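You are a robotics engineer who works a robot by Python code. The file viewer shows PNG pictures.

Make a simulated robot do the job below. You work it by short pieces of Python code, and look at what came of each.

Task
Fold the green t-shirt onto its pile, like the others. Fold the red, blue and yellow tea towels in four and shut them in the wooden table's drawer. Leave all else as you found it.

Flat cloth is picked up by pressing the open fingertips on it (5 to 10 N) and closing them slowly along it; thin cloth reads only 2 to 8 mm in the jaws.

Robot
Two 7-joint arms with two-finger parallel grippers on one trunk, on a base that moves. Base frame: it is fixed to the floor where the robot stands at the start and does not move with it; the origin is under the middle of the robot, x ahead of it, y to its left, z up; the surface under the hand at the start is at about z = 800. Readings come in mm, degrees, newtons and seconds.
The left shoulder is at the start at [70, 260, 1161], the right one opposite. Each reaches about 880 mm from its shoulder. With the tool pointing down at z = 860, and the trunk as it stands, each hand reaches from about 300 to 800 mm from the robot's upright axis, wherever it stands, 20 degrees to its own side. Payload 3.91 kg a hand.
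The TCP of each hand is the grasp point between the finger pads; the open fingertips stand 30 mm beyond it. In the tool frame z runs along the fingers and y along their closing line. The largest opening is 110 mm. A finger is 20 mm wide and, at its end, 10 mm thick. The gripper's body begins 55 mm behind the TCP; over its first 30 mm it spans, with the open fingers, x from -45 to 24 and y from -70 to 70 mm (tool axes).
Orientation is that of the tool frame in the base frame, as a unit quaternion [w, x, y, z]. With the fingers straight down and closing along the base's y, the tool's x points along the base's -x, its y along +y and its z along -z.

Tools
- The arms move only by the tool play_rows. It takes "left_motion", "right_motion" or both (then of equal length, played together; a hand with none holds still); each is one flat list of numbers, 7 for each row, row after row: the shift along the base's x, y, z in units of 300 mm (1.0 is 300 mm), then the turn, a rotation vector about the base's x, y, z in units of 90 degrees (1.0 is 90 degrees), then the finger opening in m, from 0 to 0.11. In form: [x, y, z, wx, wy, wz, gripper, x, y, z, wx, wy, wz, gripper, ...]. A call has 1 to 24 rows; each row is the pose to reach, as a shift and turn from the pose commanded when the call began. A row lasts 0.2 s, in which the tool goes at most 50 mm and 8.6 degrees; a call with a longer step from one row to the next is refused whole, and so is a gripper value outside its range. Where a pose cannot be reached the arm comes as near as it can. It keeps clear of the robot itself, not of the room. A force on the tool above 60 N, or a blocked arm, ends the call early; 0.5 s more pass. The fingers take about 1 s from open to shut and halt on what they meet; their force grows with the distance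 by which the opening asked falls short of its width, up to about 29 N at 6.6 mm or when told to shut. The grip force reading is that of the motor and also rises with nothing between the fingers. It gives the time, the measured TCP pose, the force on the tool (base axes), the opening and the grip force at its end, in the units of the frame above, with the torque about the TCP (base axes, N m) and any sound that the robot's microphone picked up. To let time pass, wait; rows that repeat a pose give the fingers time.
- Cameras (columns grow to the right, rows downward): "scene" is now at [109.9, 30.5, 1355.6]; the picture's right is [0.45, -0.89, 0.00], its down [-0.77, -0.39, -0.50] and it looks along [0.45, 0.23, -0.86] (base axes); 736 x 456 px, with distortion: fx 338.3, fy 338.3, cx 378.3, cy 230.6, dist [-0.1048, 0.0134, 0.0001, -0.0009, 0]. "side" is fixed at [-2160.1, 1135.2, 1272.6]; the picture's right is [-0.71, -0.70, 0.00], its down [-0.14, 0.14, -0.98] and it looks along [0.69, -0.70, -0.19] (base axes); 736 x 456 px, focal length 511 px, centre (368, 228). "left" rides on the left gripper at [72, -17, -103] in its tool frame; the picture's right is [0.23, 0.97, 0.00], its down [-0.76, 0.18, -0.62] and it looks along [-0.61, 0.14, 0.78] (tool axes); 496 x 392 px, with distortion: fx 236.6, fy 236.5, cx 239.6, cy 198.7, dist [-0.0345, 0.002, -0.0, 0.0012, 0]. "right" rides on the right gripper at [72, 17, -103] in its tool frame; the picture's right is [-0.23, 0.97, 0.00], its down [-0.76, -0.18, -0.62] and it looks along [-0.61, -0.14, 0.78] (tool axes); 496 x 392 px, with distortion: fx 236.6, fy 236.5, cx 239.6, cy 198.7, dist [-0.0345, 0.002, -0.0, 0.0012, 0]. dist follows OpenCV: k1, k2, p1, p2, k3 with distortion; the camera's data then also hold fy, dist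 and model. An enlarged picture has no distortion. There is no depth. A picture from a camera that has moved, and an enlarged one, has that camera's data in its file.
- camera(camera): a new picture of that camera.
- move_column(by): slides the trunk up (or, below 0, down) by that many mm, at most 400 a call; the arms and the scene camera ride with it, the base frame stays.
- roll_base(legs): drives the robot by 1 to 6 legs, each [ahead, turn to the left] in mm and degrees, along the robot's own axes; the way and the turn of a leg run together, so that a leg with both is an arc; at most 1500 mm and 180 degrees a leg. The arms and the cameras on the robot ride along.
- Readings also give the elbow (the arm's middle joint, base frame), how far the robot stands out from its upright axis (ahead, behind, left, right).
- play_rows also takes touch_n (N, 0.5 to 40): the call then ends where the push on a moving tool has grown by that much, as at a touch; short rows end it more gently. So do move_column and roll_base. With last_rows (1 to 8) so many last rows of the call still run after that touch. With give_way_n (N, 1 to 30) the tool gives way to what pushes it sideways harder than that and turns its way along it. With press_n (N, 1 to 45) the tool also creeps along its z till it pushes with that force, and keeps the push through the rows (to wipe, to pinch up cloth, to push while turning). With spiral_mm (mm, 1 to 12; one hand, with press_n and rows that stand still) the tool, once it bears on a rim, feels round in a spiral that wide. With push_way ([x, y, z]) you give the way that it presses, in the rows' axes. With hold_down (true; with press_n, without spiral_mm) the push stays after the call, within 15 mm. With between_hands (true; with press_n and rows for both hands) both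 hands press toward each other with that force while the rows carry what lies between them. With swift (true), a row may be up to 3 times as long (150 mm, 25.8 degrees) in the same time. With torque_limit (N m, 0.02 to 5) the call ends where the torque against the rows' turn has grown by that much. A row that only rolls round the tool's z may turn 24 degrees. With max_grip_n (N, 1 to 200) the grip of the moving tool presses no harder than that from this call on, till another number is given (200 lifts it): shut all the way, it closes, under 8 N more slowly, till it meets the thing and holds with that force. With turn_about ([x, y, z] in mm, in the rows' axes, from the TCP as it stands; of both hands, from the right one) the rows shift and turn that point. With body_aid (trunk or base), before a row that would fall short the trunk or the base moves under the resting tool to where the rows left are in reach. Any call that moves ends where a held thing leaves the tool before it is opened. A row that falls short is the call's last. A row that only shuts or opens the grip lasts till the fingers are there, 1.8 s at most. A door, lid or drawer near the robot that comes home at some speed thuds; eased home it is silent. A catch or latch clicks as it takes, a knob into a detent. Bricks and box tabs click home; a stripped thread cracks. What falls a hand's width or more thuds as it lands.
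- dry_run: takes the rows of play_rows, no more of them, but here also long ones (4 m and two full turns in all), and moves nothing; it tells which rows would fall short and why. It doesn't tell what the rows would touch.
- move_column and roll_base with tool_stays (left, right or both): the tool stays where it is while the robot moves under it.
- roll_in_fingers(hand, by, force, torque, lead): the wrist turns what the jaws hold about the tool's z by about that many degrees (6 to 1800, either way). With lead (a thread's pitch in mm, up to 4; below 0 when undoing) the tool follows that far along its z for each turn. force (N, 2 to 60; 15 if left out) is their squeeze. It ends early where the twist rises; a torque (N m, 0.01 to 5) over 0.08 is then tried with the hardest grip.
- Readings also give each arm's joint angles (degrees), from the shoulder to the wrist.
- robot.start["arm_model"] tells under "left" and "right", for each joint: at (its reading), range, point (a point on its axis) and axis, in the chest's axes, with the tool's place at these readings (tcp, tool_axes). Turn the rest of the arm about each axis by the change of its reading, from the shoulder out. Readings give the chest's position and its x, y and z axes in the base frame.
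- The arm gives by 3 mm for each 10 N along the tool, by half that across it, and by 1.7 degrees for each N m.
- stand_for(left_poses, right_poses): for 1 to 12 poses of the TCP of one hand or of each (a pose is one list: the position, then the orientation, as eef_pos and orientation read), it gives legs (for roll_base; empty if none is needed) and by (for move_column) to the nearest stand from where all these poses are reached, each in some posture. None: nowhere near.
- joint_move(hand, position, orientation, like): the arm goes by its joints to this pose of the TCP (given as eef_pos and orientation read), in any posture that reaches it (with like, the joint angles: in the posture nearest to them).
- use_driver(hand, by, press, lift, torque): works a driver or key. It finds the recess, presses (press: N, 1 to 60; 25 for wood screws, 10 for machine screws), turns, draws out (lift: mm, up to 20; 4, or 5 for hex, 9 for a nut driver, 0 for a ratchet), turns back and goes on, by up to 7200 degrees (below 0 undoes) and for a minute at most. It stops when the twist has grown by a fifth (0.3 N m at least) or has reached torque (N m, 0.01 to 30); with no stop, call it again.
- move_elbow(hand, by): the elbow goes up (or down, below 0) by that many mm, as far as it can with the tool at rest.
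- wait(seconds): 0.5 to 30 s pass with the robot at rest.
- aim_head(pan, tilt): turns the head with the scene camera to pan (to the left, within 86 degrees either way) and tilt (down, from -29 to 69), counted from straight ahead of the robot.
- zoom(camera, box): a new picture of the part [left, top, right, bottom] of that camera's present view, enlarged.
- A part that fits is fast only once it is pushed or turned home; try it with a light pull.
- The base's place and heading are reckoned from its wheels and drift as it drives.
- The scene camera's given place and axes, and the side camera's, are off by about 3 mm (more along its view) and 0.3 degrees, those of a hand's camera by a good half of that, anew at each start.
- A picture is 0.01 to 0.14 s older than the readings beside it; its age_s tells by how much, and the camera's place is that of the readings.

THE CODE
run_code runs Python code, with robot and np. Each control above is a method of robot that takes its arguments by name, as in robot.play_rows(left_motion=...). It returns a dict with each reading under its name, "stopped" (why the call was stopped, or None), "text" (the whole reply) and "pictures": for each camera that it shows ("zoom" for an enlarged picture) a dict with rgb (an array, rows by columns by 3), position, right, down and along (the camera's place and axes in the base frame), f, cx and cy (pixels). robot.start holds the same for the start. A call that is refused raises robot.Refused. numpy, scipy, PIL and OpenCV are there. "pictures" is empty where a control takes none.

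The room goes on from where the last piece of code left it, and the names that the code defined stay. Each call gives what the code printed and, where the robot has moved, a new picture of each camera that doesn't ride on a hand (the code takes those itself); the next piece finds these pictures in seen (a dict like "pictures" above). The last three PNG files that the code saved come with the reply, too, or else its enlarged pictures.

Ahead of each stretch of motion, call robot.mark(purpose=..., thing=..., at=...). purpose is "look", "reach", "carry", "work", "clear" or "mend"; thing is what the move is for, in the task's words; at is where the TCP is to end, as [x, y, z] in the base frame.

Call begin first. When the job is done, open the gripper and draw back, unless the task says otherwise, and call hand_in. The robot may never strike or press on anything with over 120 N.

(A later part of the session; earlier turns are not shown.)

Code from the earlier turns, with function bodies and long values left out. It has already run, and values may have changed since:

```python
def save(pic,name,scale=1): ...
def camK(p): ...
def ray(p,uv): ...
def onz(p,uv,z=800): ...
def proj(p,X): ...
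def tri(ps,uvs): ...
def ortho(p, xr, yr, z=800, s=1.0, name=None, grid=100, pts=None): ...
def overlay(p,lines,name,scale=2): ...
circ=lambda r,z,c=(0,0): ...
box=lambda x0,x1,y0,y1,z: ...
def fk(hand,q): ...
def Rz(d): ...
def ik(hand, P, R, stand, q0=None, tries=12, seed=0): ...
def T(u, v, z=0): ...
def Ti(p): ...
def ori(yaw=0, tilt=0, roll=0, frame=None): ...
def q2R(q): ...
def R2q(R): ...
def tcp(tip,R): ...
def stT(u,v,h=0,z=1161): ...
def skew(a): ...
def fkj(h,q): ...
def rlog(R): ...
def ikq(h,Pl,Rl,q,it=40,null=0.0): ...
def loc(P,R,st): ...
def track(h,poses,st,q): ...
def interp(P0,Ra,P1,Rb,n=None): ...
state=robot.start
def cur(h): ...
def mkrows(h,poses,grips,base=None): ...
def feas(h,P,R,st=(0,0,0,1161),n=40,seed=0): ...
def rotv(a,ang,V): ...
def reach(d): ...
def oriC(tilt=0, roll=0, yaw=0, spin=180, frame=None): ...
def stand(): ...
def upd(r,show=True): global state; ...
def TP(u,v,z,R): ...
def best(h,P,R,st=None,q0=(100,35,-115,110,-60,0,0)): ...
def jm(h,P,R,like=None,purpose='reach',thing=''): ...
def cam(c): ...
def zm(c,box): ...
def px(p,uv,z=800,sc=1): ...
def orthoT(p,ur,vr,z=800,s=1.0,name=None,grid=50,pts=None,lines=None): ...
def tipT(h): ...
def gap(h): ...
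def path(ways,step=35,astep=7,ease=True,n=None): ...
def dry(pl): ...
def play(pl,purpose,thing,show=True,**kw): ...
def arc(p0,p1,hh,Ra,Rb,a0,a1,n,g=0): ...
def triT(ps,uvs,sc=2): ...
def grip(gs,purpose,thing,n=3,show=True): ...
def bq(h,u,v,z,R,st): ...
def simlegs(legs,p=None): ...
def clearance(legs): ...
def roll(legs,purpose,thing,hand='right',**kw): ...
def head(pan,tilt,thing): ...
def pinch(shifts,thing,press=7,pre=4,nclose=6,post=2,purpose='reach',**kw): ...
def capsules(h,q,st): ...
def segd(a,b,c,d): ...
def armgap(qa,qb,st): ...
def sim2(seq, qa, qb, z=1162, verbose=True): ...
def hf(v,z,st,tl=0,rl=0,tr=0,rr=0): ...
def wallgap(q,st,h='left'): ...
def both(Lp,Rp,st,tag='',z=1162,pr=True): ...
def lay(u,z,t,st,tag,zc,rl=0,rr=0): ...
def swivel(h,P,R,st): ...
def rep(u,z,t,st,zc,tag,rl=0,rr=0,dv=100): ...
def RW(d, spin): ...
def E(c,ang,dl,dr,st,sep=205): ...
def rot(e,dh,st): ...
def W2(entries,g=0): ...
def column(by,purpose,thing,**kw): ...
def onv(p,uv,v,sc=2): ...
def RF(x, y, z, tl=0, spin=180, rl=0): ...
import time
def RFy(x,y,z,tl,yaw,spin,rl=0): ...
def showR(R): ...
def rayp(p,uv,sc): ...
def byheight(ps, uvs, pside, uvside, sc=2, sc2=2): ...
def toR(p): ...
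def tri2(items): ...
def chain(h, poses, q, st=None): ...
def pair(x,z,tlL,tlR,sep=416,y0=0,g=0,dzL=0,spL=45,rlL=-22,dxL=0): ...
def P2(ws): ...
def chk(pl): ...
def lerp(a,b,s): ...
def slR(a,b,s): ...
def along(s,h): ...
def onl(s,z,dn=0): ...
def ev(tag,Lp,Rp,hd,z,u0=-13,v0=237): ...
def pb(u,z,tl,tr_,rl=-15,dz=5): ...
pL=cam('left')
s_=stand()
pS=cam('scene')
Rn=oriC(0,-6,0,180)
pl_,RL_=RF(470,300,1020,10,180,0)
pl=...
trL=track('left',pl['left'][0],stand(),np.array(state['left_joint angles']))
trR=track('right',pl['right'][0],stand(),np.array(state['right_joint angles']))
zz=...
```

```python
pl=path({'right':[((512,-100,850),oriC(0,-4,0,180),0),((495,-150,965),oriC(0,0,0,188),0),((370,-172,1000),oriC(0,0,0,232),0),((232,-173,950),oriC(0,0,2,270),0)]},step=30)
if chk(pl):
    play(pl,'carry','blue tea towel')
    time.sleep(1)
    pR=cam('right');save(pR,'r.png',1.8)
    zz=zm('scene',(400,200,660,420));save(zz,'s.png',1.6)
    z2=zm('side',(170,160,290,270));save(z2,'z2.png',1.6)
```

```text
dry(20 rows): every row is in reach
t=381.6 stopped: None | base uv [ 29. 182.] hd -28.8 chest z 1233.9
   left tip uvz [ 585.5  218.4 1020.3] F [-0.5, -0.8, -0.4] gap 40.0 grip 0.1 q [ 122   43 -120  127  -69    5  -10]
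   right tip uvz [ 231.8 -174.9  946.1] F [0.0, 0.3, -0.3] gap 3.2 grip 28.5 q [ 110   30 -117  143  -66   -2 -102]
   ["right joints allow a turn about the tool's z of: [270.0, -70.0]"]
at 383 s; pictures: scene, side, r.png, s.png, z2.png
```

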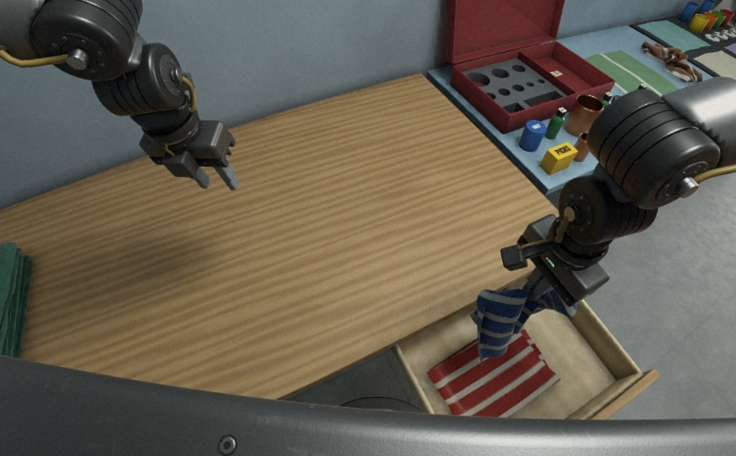

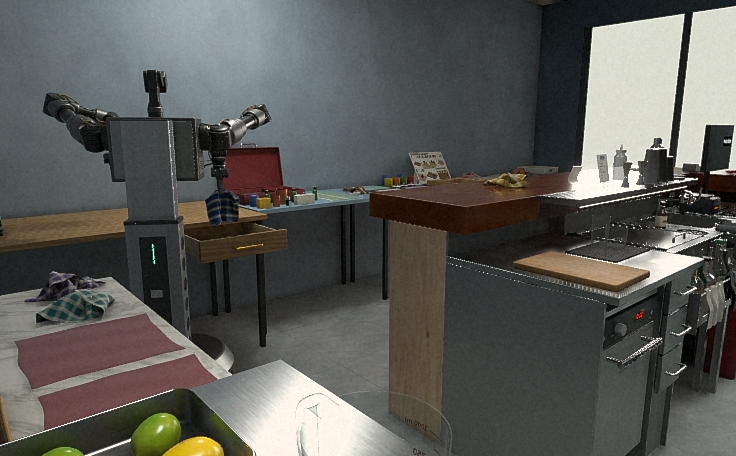

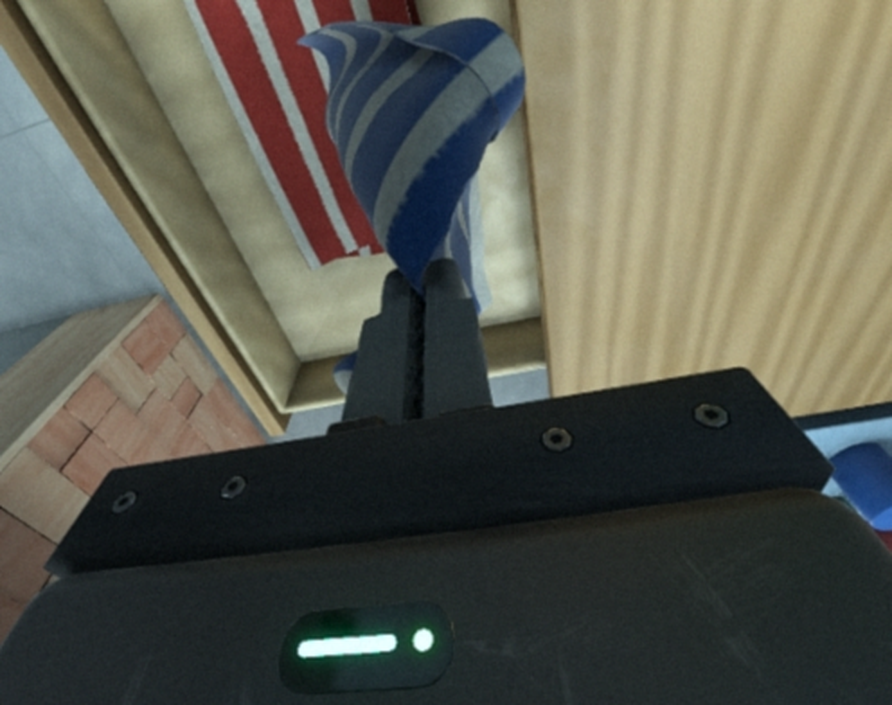

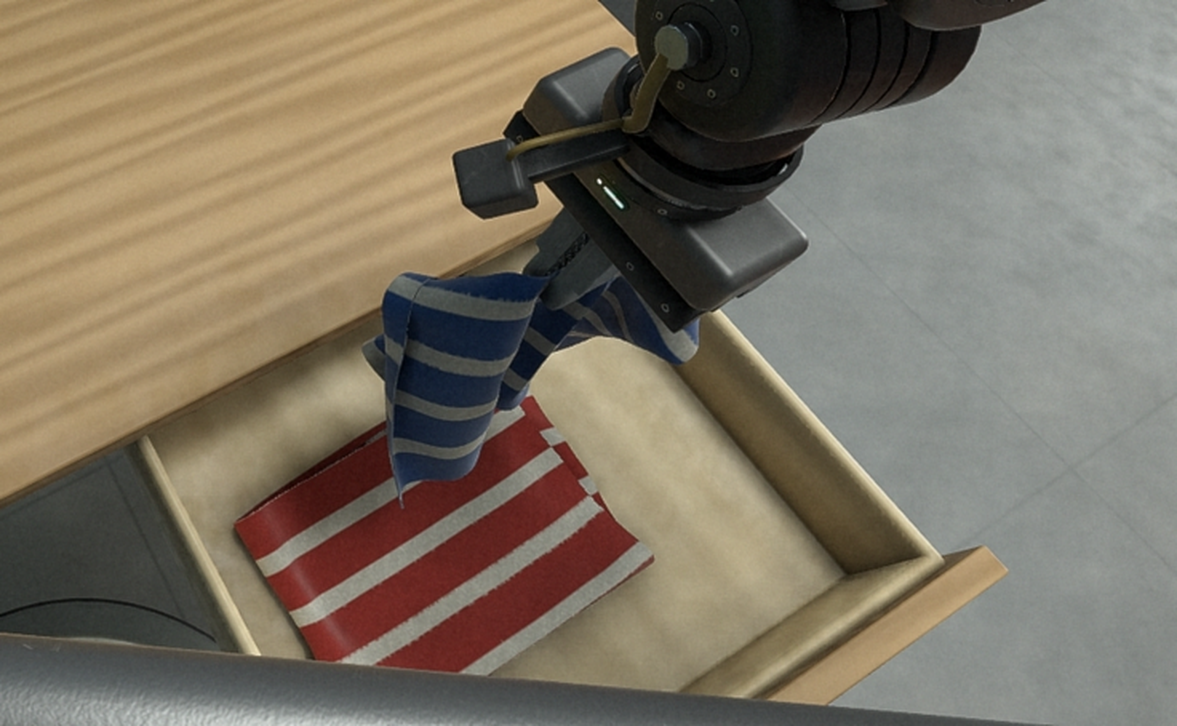

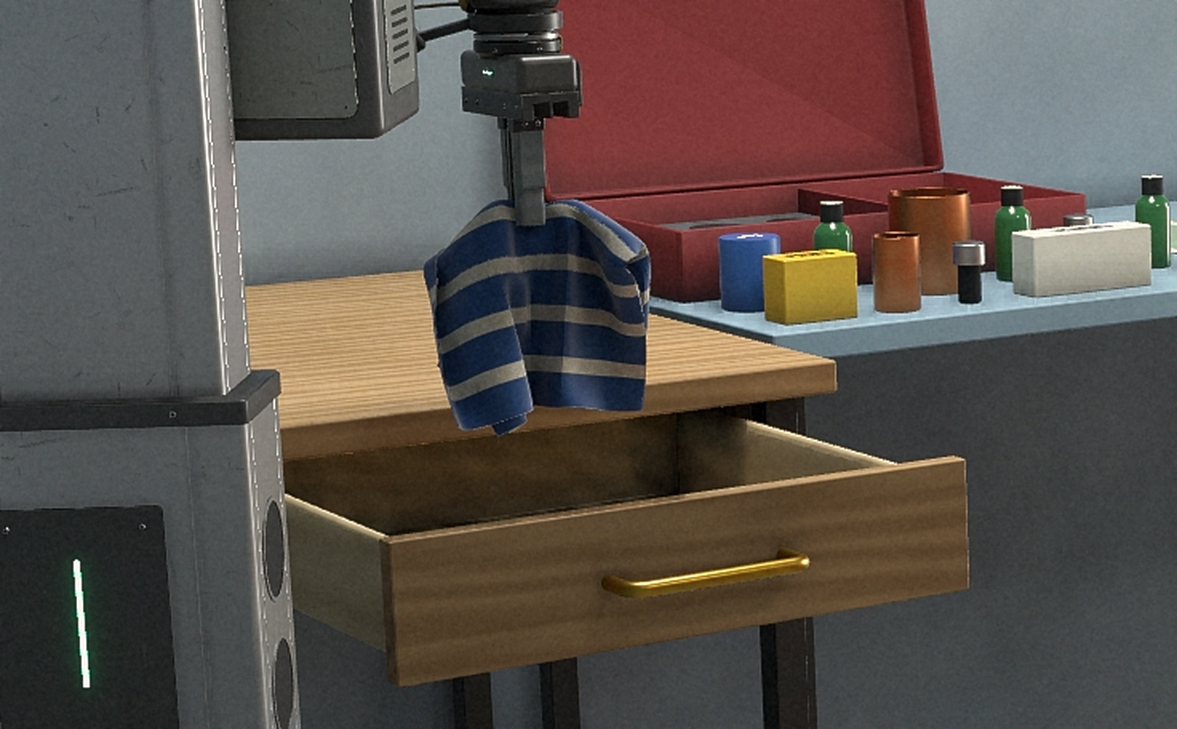

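```python
Rd=oriC(0,0,2,270)
pl=path({'right':[((252,-173,885),Rd,0),((246,-173,850),Rd,0),((195,-174,805),Rd,0),((135,-176,756),Rd,0),((92,-177,720),oriC(3,0,2,270),0)]},step=22)
if chk(pl):
    play(pl,'carry','blue tea towel')
    pR=cam('right');save(pR,'r.png',1.8)
    zz=zm('scene',(400,270,660,430));save(zz,'s.png',1.8)
```

```text
dry(16 rows): every row is in reach
t=386.8 stopped: None | base uv [ 29. 182.] hd -28.8 chest z 1233.6
   left tip uvz [ 585.7  218.7 1020.2] F [-0.3, -0.6, -0.1] gap 40.0 grip 0.0 q [ 122   43 -120  127  -69    5  -10]
   right tip uvz [  92.3 -177.2  720.3] F [0.5, 0.4, 0.5] gap 3.2 grip 29.1 q [  62   47 -124  134  -56  -53 -133]
   ["right joints allow a turn about the tool's z of: [310.0, -30.0]"]
at 387 s; pictures: scene, side, r.png, s.png
```

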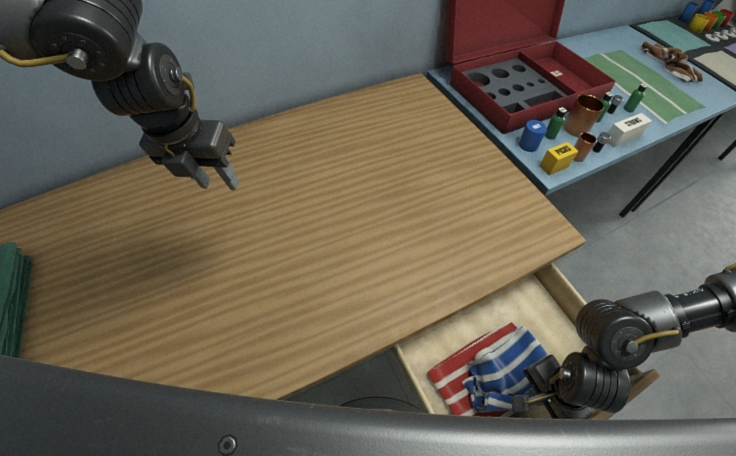

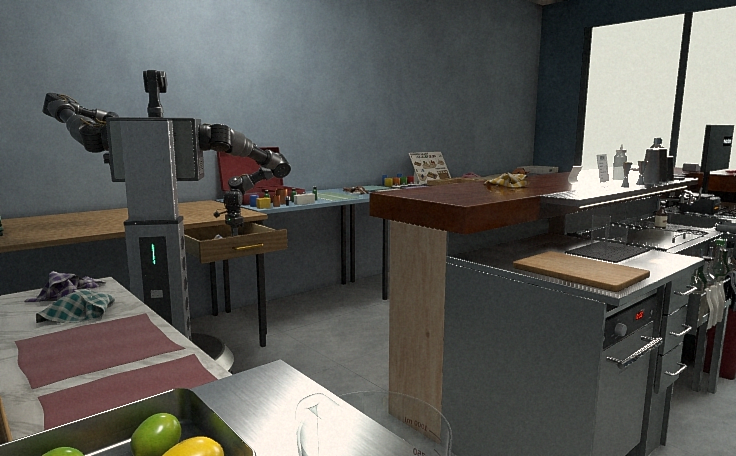

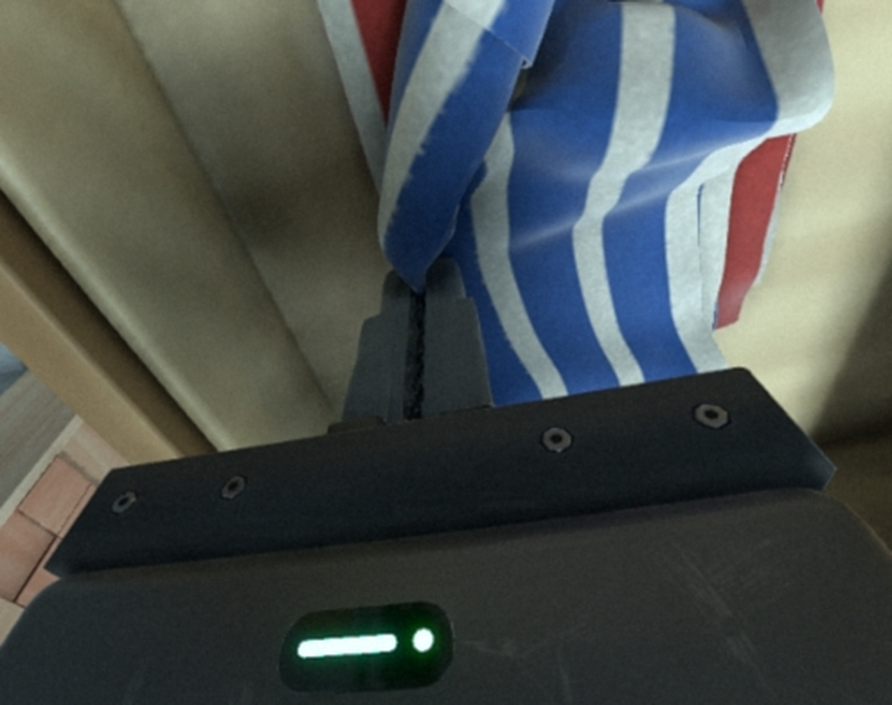

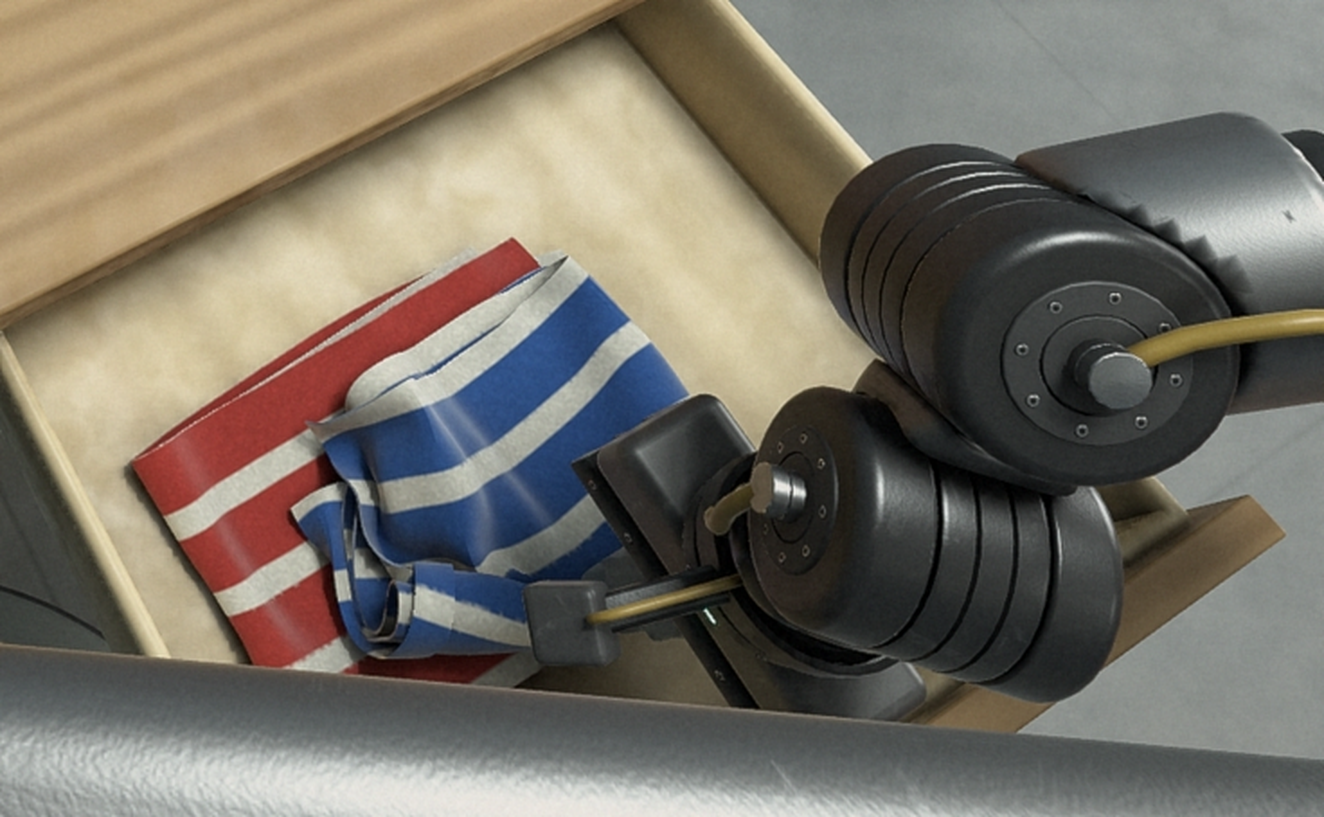

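```python
pl=path({'right':[((87,-177,708),Rd,0),((85,-177,708),Rd,28),((72,-177,714),Rd,30),((72,-180,750),Rd,34),((130,-260,850),oriC(0,0,2,255),40)]},step=26)
if chk(pl):
    play(pl,'clear','blue tea towel')
    pR=cam('right');save(pR,'r.png',1.8)
    zz=zm('scene',(400,280,620,425));save(zz,'s.png',1.8)
```

```text
dry(11 rows): right hand would fall short: row 6, 7, 8, 9 (row 6: joint 3, 4 at its end (1 is at the shoulder); short by 7.0 mm and 1.0 degrees; another posture of the arm reaches the last pose; with body_aid the robot looks for a place from which the rows are in reach)
at 387 s; pictures: scene, side
```

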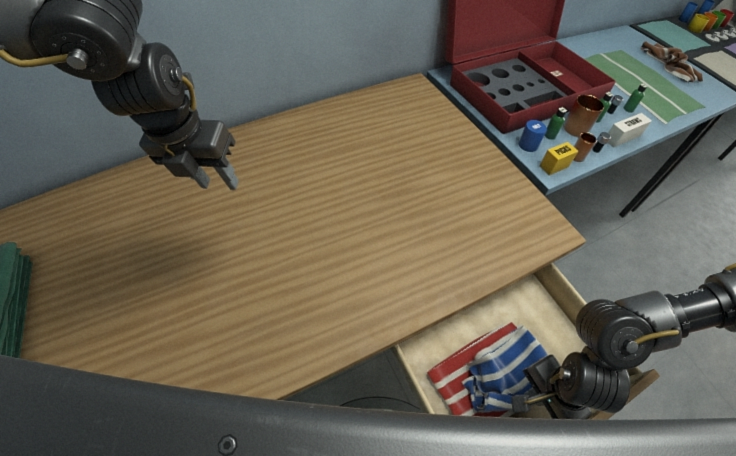

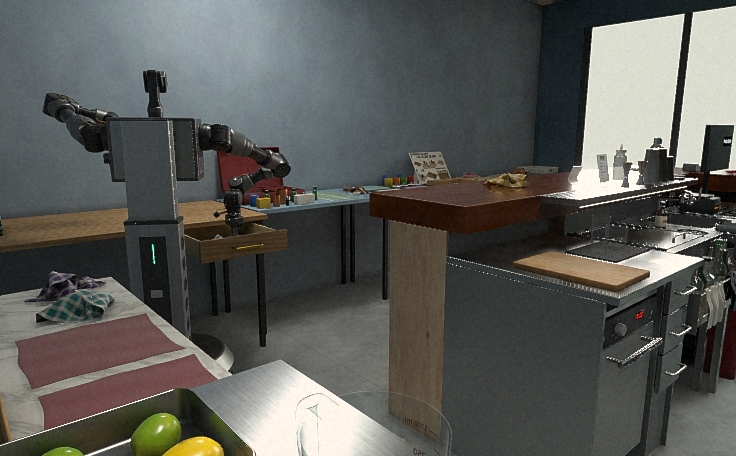

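```python
pl=path({'right':[((86,-222,722),oriC(8,0,2,270),0)]},step=14)
if chk(pl):
    play(pl,'mend','blue tea towel')
    pR=cam('right');save(pR,'r.png',1.8)
    zz=zm('scene',(400,280,620,425));save(zz,'s.png',1.8)
```

```text
dry(6 rows): every row is in reach
t=388.4 stopped: None | base uv [ 29. 182.] hd -28.8 chest z 1233.6
   left tip uvz [ 585.2  218.4 1020.5] F [-0.3, -0.7, 0.0] gap 40.0 grip 0.2 q [ 122   43 -120  127  -69    5  -10]
   right tip uvz [  85.8 -222.2  721.9] F [0.2, 0.4, 0.2] gap 3.2 grip 29.2 q [  56   64 -117  132  -37  -49 -166]
   ["right joints allow a turn about the tool's z of: [340.0, 0.0]"]
at 388 s; pictures: scene, side, r.png, s.png
```

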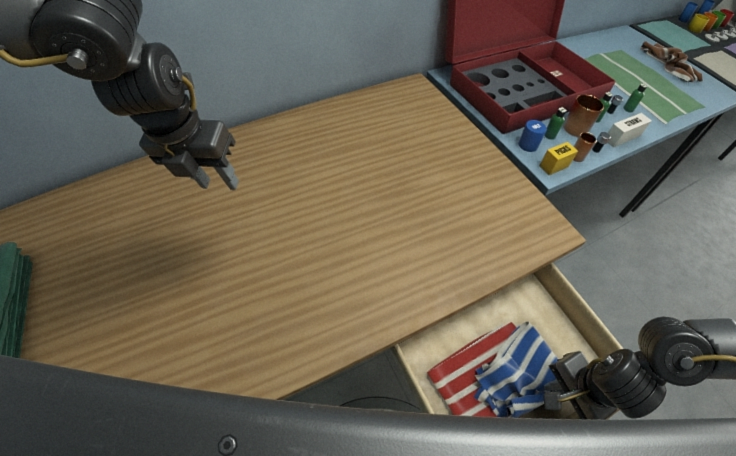

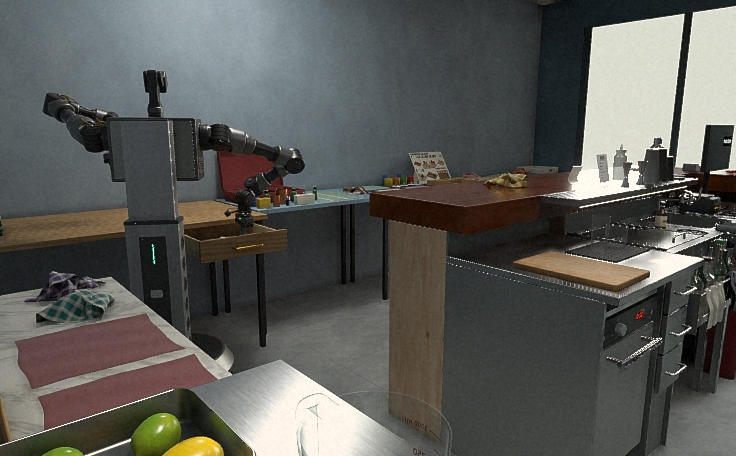

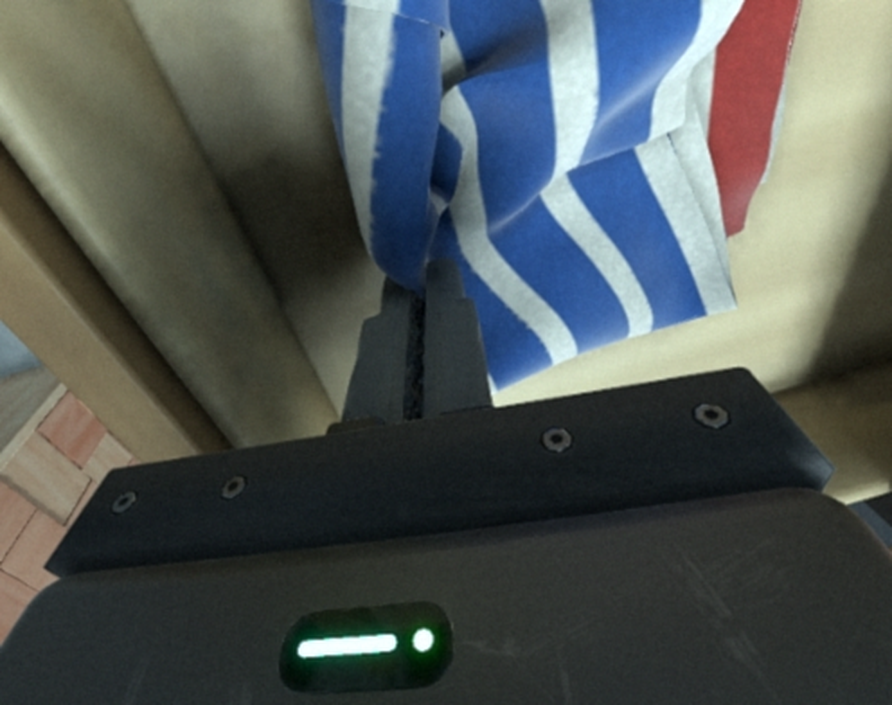

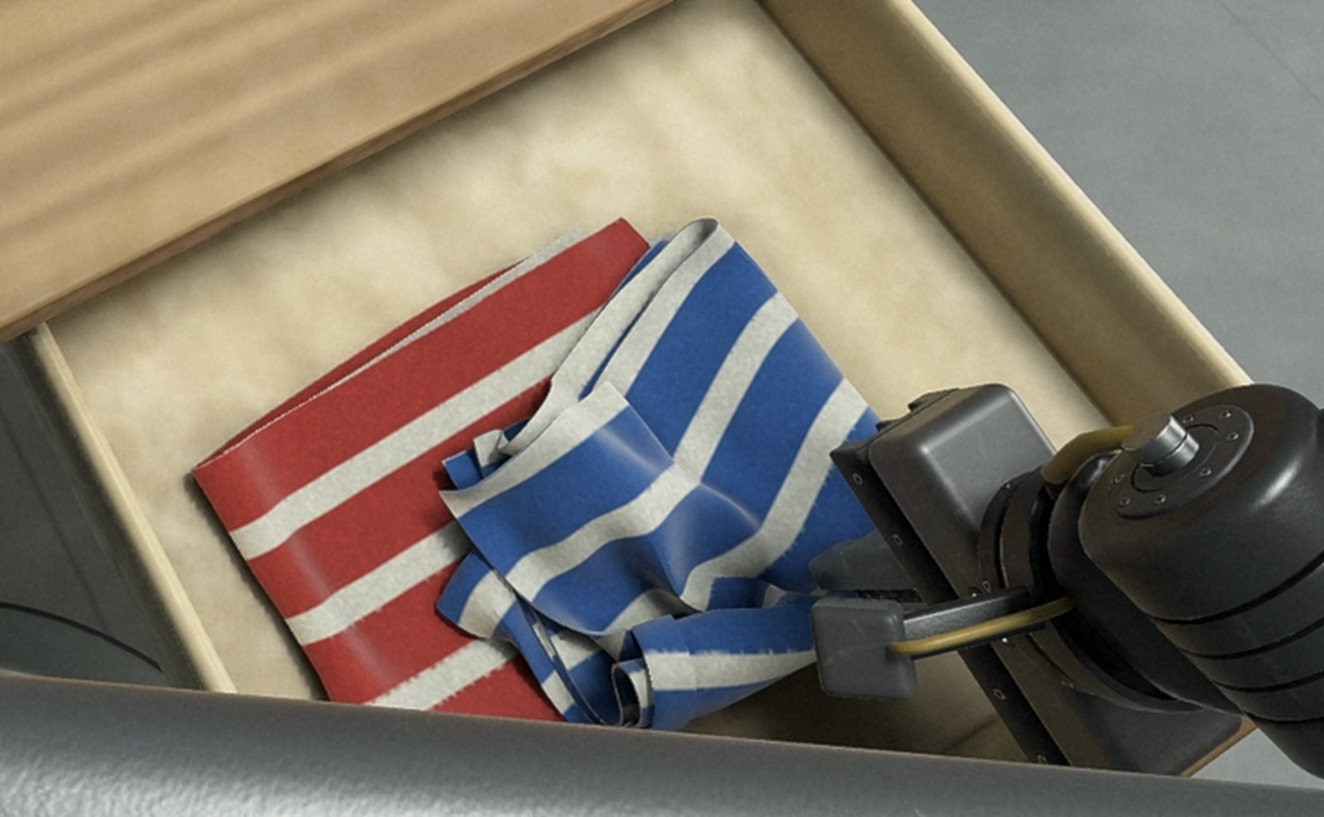

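```python
s_=stand()
for yaw in (-40,-55,-70):
    a=np.radians(yaw);dv_=np.array([np.cos(a),np.sin(a),0]);c_=np.array([620,-40,1050.])
    pr,Rr_=RFy(*c_,0,yaw,180);plf,Rl_=RFy(*(c_-dv_*72-[0,0,90]),88,yaw,180)
    a_=bq('left',*plf,Rl_,s_);b_=bq('right',*pr,Rr_,s_);print(yaw,a_,b_,armgap(a_[1],b_[1],s_))
yawH=-55;a=np.radians(yawH);dv_=np.array([np.cos(a),np.sin(a),0])
pr,Rr_=RFy(*c_,0,yawH,180);plf,Rl_=RFy(*(c_-dv_*200-[0,0,85]),85,yawH,180)
tL=tipT('left');Lr=cur('left')[1]
pl=path({'right':[((130,-222,780),oriC(3,0,2,265),0),((205,-215,890),oriC(0,0,0,245),0),((340,-200,1010),oriC(0,0,0,180),0),(pr,Rr_,0)],
         'left':[(lerp(tL,plf,s),slR(Lr,Rl_,s),40+30*s) for s in (.03,.2,.6,1)]},step=32,astep=8)
trL=track('left',pl['left'][0],stand(),np.array(state['left_joint angles']));trR=track('right',pl['right'][0],stand(),np.array(state['right_joint angles']))
print(min(armgap(a_[1],b_[1],stand()) for a_,b_ in zip(trL,trR)),np.round(trL[-1][1]),np.round(trR[-1][1]),np.round(Ti(trL[-1][2])),plf)
ok=chk(pl)
```

```text
-40 (np.float64(24.1), [90, -6, -144, 111, -81, -112, 40]) (np.float64(0.1), [114, -7, -124, 58, -70, 40, 15]) 91
-55 (np.float64(0.0), [56, 38, -96, 105, 23, -7, -123]) (np.float64(0.1), [114, -7, -124, 58, -71, 39, 30]) 96
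-70 (np.float64(0.0), [61, 38, -96, 92, 14, 17, -115]) (np.float64(0.1), [114, -7, -124, 58, -71, 39, 45]) 102
196 [  43.   57.  -83.  120.   15.   -3. -128.] [ 113.   -7. -122.   57.  -72.   38.   29.] [ 502.  563. 1067.] [531.33145273  47.03190549 965.        ]
dry(28 rows): every row is in reach
at 388 s; pictures: scene, side
```

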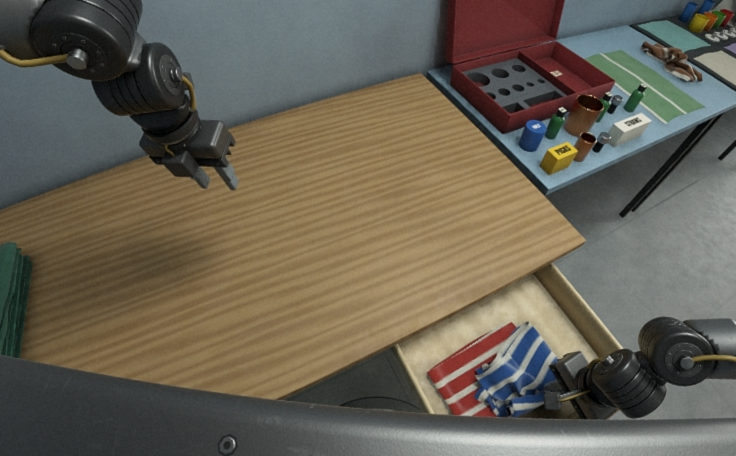

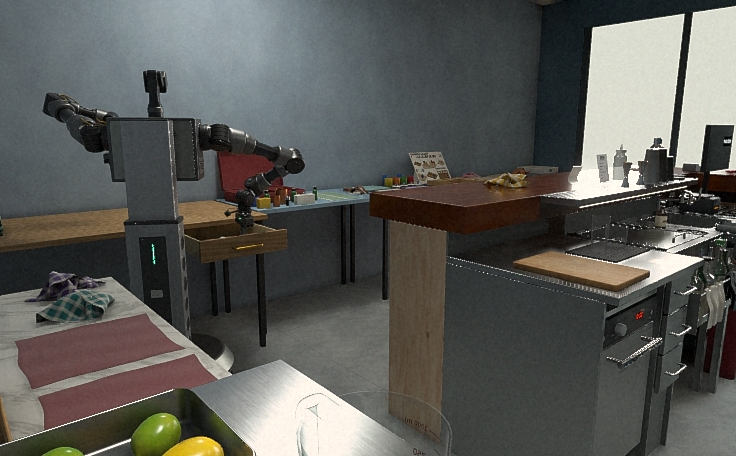

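```python
pl=path({'right':[((135,-225,790),oriC(3,0,2,266),0),((235,-225,955),oriC(0,0,0,240),0),((370,-195,1035),oriC(0,0,0,175),0),(pr,Rr_,0)],
         'left':[(lerp(tL,plf,s),slR(Lr,Rl_,s),40+30*s) for s in (.03,.2,.6,1)]},step=32,astep=8)
if chk(pl):
    play(pl,'mend','blue tea towel')
    time.sleep(1.5)
    pL=cam('left');save(pL,'l.png',2)
    zz=zm('scene',(300,60,520,240));save(zz,'s.png',1.8)
    z2=zm('scene',(400,300,600,425));save(z2,'z2.png',1.2)
```

```text
dry(29 rows): every row is in reach
t=395.3 stopped: None | base uv [ 29. 182.] hd -28.8 chest z 1233.9
   left tip uvz [531.4  47.2 965.3] F [1.1, 1.3, 0.4] gap 68.8 grip 0.1 q [  58   56 -105  120   27   -4 -125]
   right tip uvz [ 552.9 -152.2 1049.6] F [0.0, 0.0, 0.0] gap 3.2 grip 29.1 q [ 114   -6 -124   59  -71   38   30]
   ["left joints allow a turn about the tool's z of: [50.0, -300.0]", "right joints allow a turn about the tool's z of: [150.0, -220.0]"]
at 398 s; pictures: scene, side, l.png, s.png, z2.png
```

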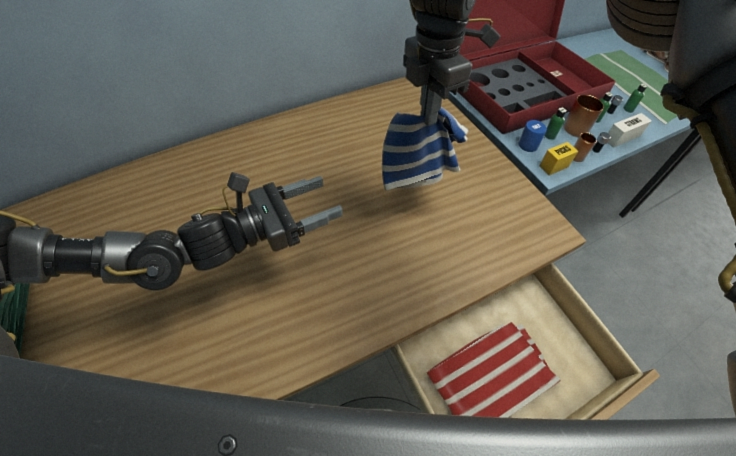

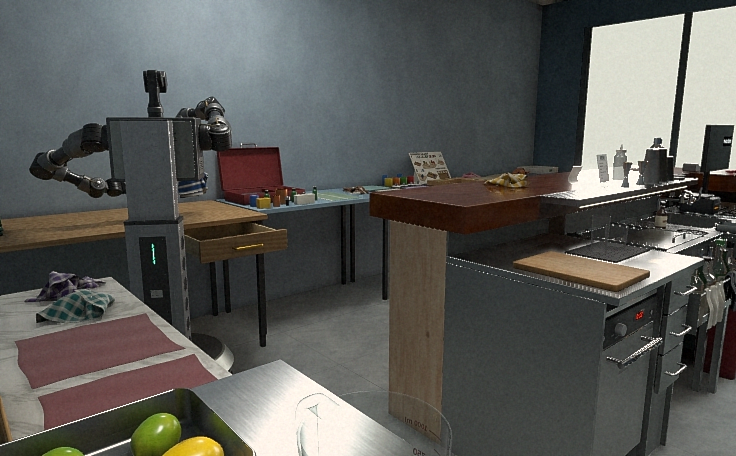

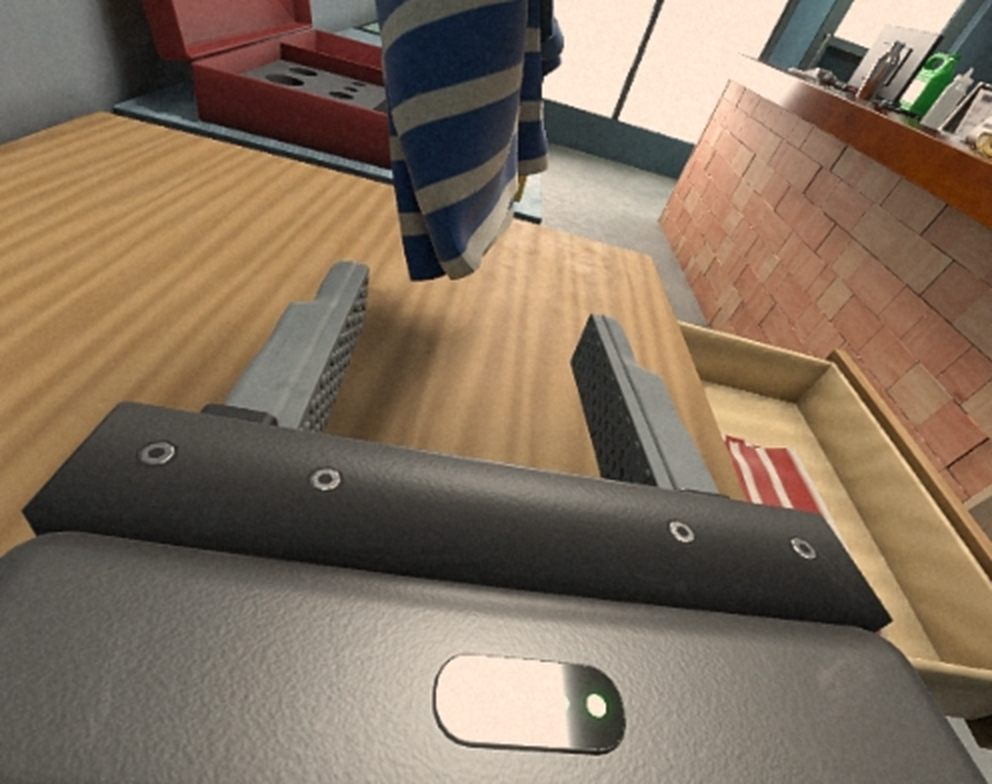

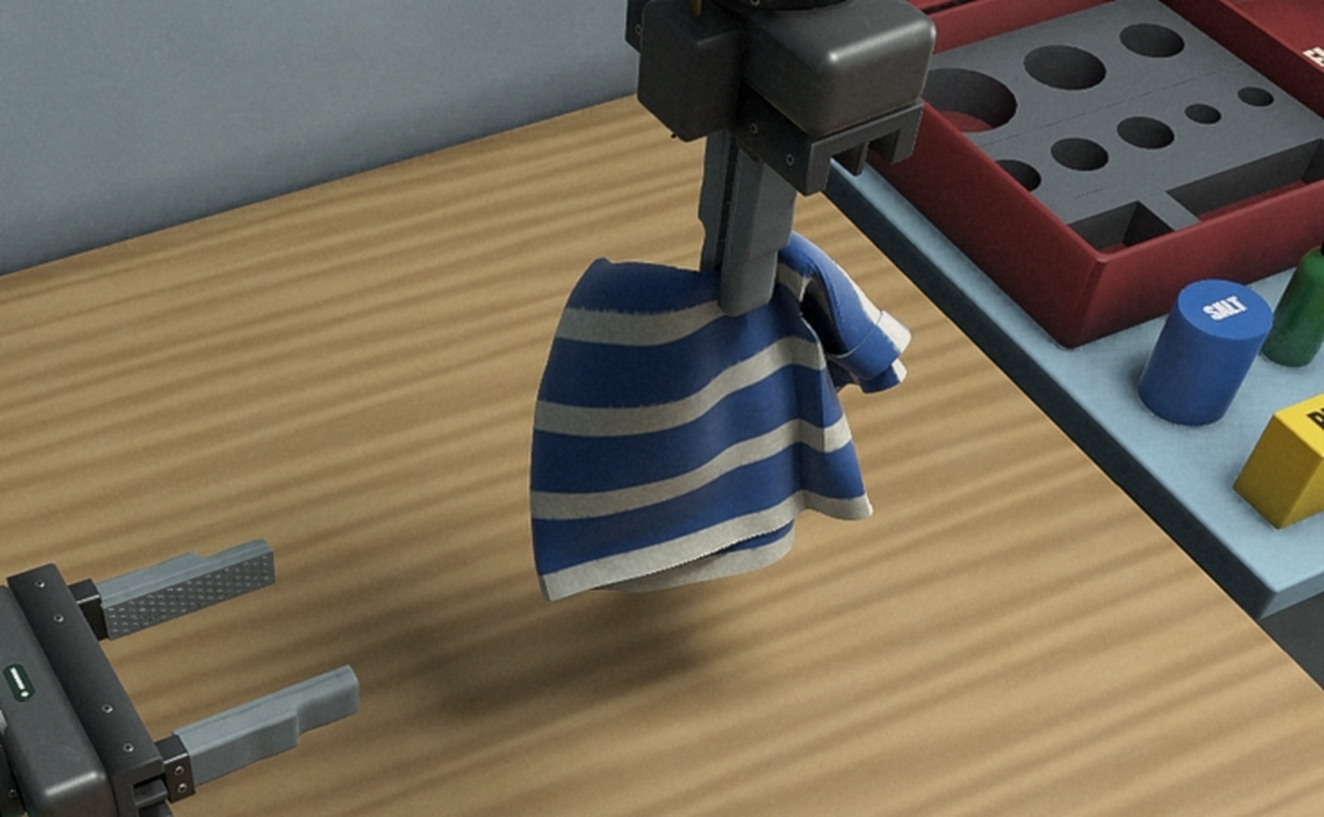

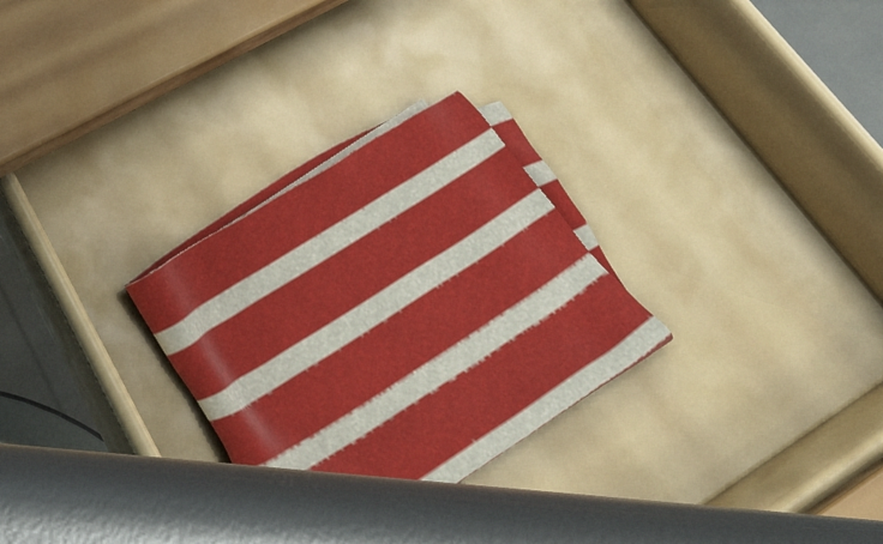

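```python
for n,a_,b_ in [('bottom',(548,600),(458,277)),('s2',(531,505),(428,200)),('s3',(536,416),(410,113)),('s4',(560,325),(398,35))]:
    X,e=tri2([(zz,a_,1.8),(pL,b_,2)]);print(n,X,toR(X),e)
z3=zm('left',(170,0,300,150));save(z3,'z3.png',2)
```

```text
bottom [546.2 -71.3 910.6] [575.4  27.4 910.6] [1.7, 1.7]
s2 [570.9 -73.3 948.9] [598.   37.5 948.9] [1.4, 1.4]
s3 [587.9 -83.1 984.6] [617.6  37.1 984.6] [1.5, 1.5]
s4 [ 603.9 -102.4 1013.4] [ 641.    28.  1013.4] [0.5, 0.5]
at 398 s; pictures: z3.png
```

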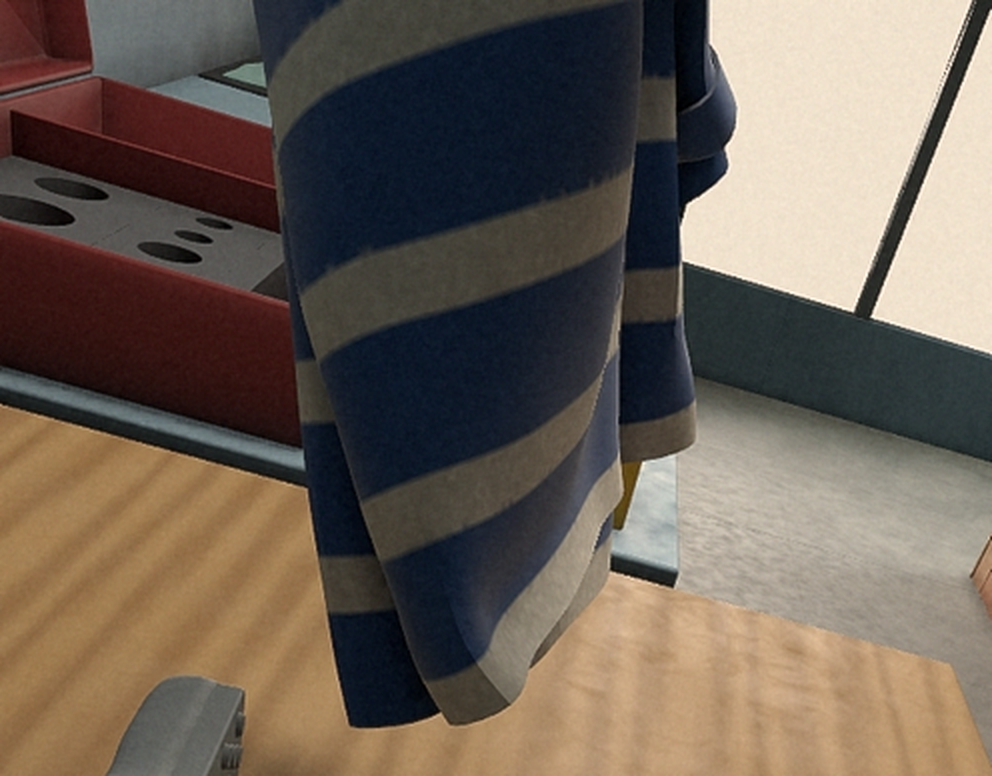

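```python
yw=-103;dv_=np.array([np.cos(np.radians(yw)),np.sin(np.radians(yw)),0])
for sp in (160,200):
    Rg=oriC(92,0,yw,sp)
    if Ti(Rg[:,0])[0]>0.2: break
print(sp,np.round(Ti(Rg[:,0]),2))
g=np.array([586,-84,967.])+dv_*36
pl=path({'left':[(g-dv_*75,Rg,76),(g,Rg,76)]},step=28)
trL=track('left',pl['left'][0],stand(),np.array(state['left_joint angles']));print([armgap(a_[1],np.array(state['right_joint angles']),stand()) for a_ in trL],np.round(trL[-1][1]))
if chk(pl):
    play(pl,'mend','blue tea towel',show=False)
    pL=cam('left');save(pL,'l0.png',1.6);zz=zm('scene',(340,80,490,220));save(zz,'s.png',1.6)
```

```text
200 [ 0.34 -0.04  0.94]
[195, 181, 164, 147, 129, 111, 92, 78, 74] [ 60.  30. -91.  80.  12.  28. -94.]
dry(9 rows): every row is in reach
at 401 s; pictures: scene, side, l0.png, s.png
```

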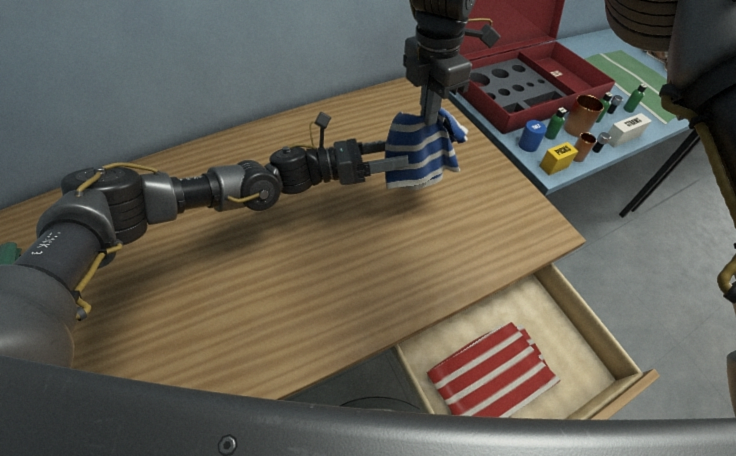

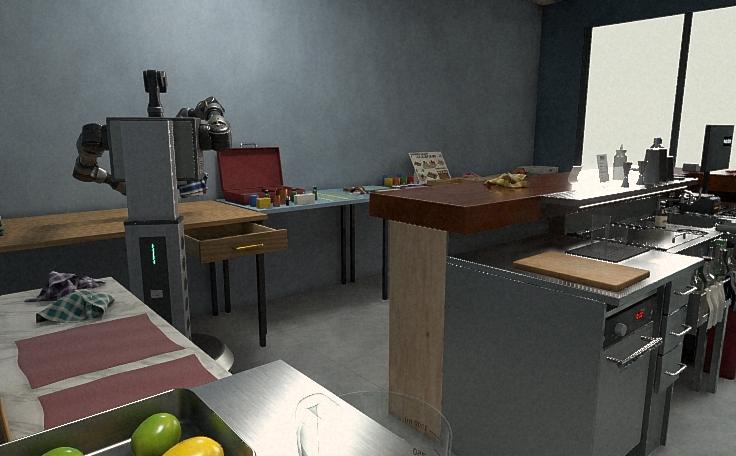

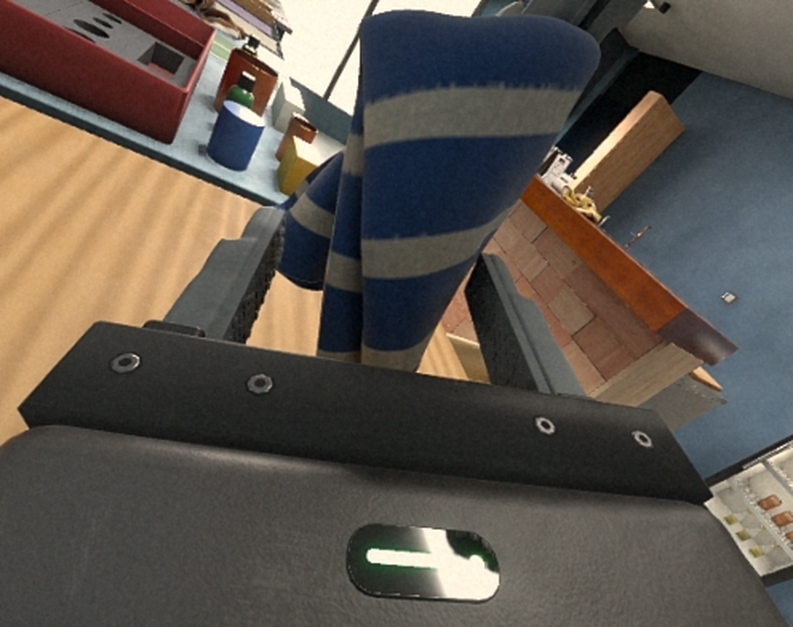

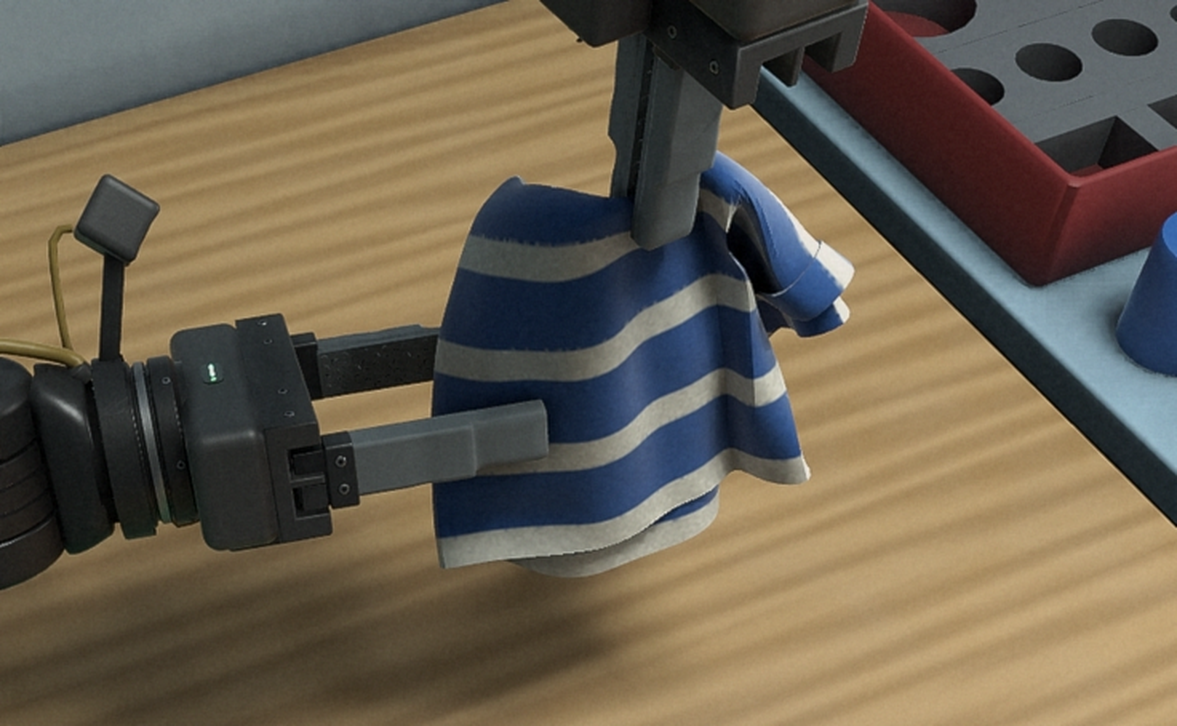

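```python
g2=g+np.array([4,3,14])
pl=path({'left':[(g2,Rg,60),(g2,Rg,0)]},step=20);play(pl,'mend','blue tea towel')
if state['left_finger_gap']>2.5:
    tR=tipT('right');Rr=cur('right')[1];pr,Rready=RF(470,-330,1080,10,170,0)
    pl_,RL_=RF(540,130,1040,0,125,0)
    pl=path({'right':[(tR+[0,0,2],Rr,30),(tR+[-8,-15,40],Rr,36),(lerp(tR,pr,.5)+[0,0,40],slR(Rr,Rready,.5),40),(pr,Rready,40)],
             'left':[(g2,Rg,0),(g2+[0,4,2],slR(Rg,RL_,.02),0),(lerp(g2,pl_,.45)+[0,0,20],slR(Rg,RL_,.45),0),(pl_,RL_,0)]},step=32,astep=7)
    trL=track('left',pl['left'][0],stand(),np.array(state['left_joint angles']));trR=track('right',pl['right'][0],stand(),np.array(state['right_joint angles']))
    print([armgap(a_[1],b_[1],stand()) for a_,b_ in zip(trL,trR)])
    if chk(pl):
        play(pl,'mend','blue tea towel');time.sleep(1.5)
        pL=cam('left');save(pL,'l.png',1.8);zz=zm('scene',(220,100,420,280));save(zz,'s.png',1.8)
```

```text
t=403.3 stopped: None | base uv [ 29. 182.] hd -28.8 chest z 1234.2
   left tip uvz [ 582.3 -116.   981.1] F [1.0, 1.1, 0.8] gap 8.8 grip 24.2 q [ 64  30 -97  80  17  27 -89]
   right tip uvz [ 553.  -151.5 1049.6] F [0.4, 0.3, -0.6] gap 3.2 grip 28.9 q [ 114   -7 -124   59  -71   39   30]
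   ["left joints allow a turn about the tool's z of: [110.0, -320.0]"]
[61, 63, 92, 111, 126, 145, 170, 189, 203, 216, 228, 241, 255, 268, 282, 296, 306, 310]
dry(18 rows): every row is in reach
t=407.7 stopped: None | base uv [ 29. 182.] hd -28.8 chest z 1234.4
   left tip uvz [ 564.7   36.1 1040.7] F [0.1, -0.8, -0.7] gap 8.8 grip 24.6 q [ 119   13 -119   96  -65   26  -64]
   right tip uvz [ 281.5 -334.5 1079.3] F [0.4, 0.2, 0.2] gap 40.0 grip 0.2 q [ 135   47 -126  125  -70   14   -8]
   ["left joints allow a turn about the tool's z of: [120.0, -240.0]", "right joints allow a turn about the tool's z of: [180.0, -160.0]"]
at 410 s; pictures: scene, side, l.png, s.png
```

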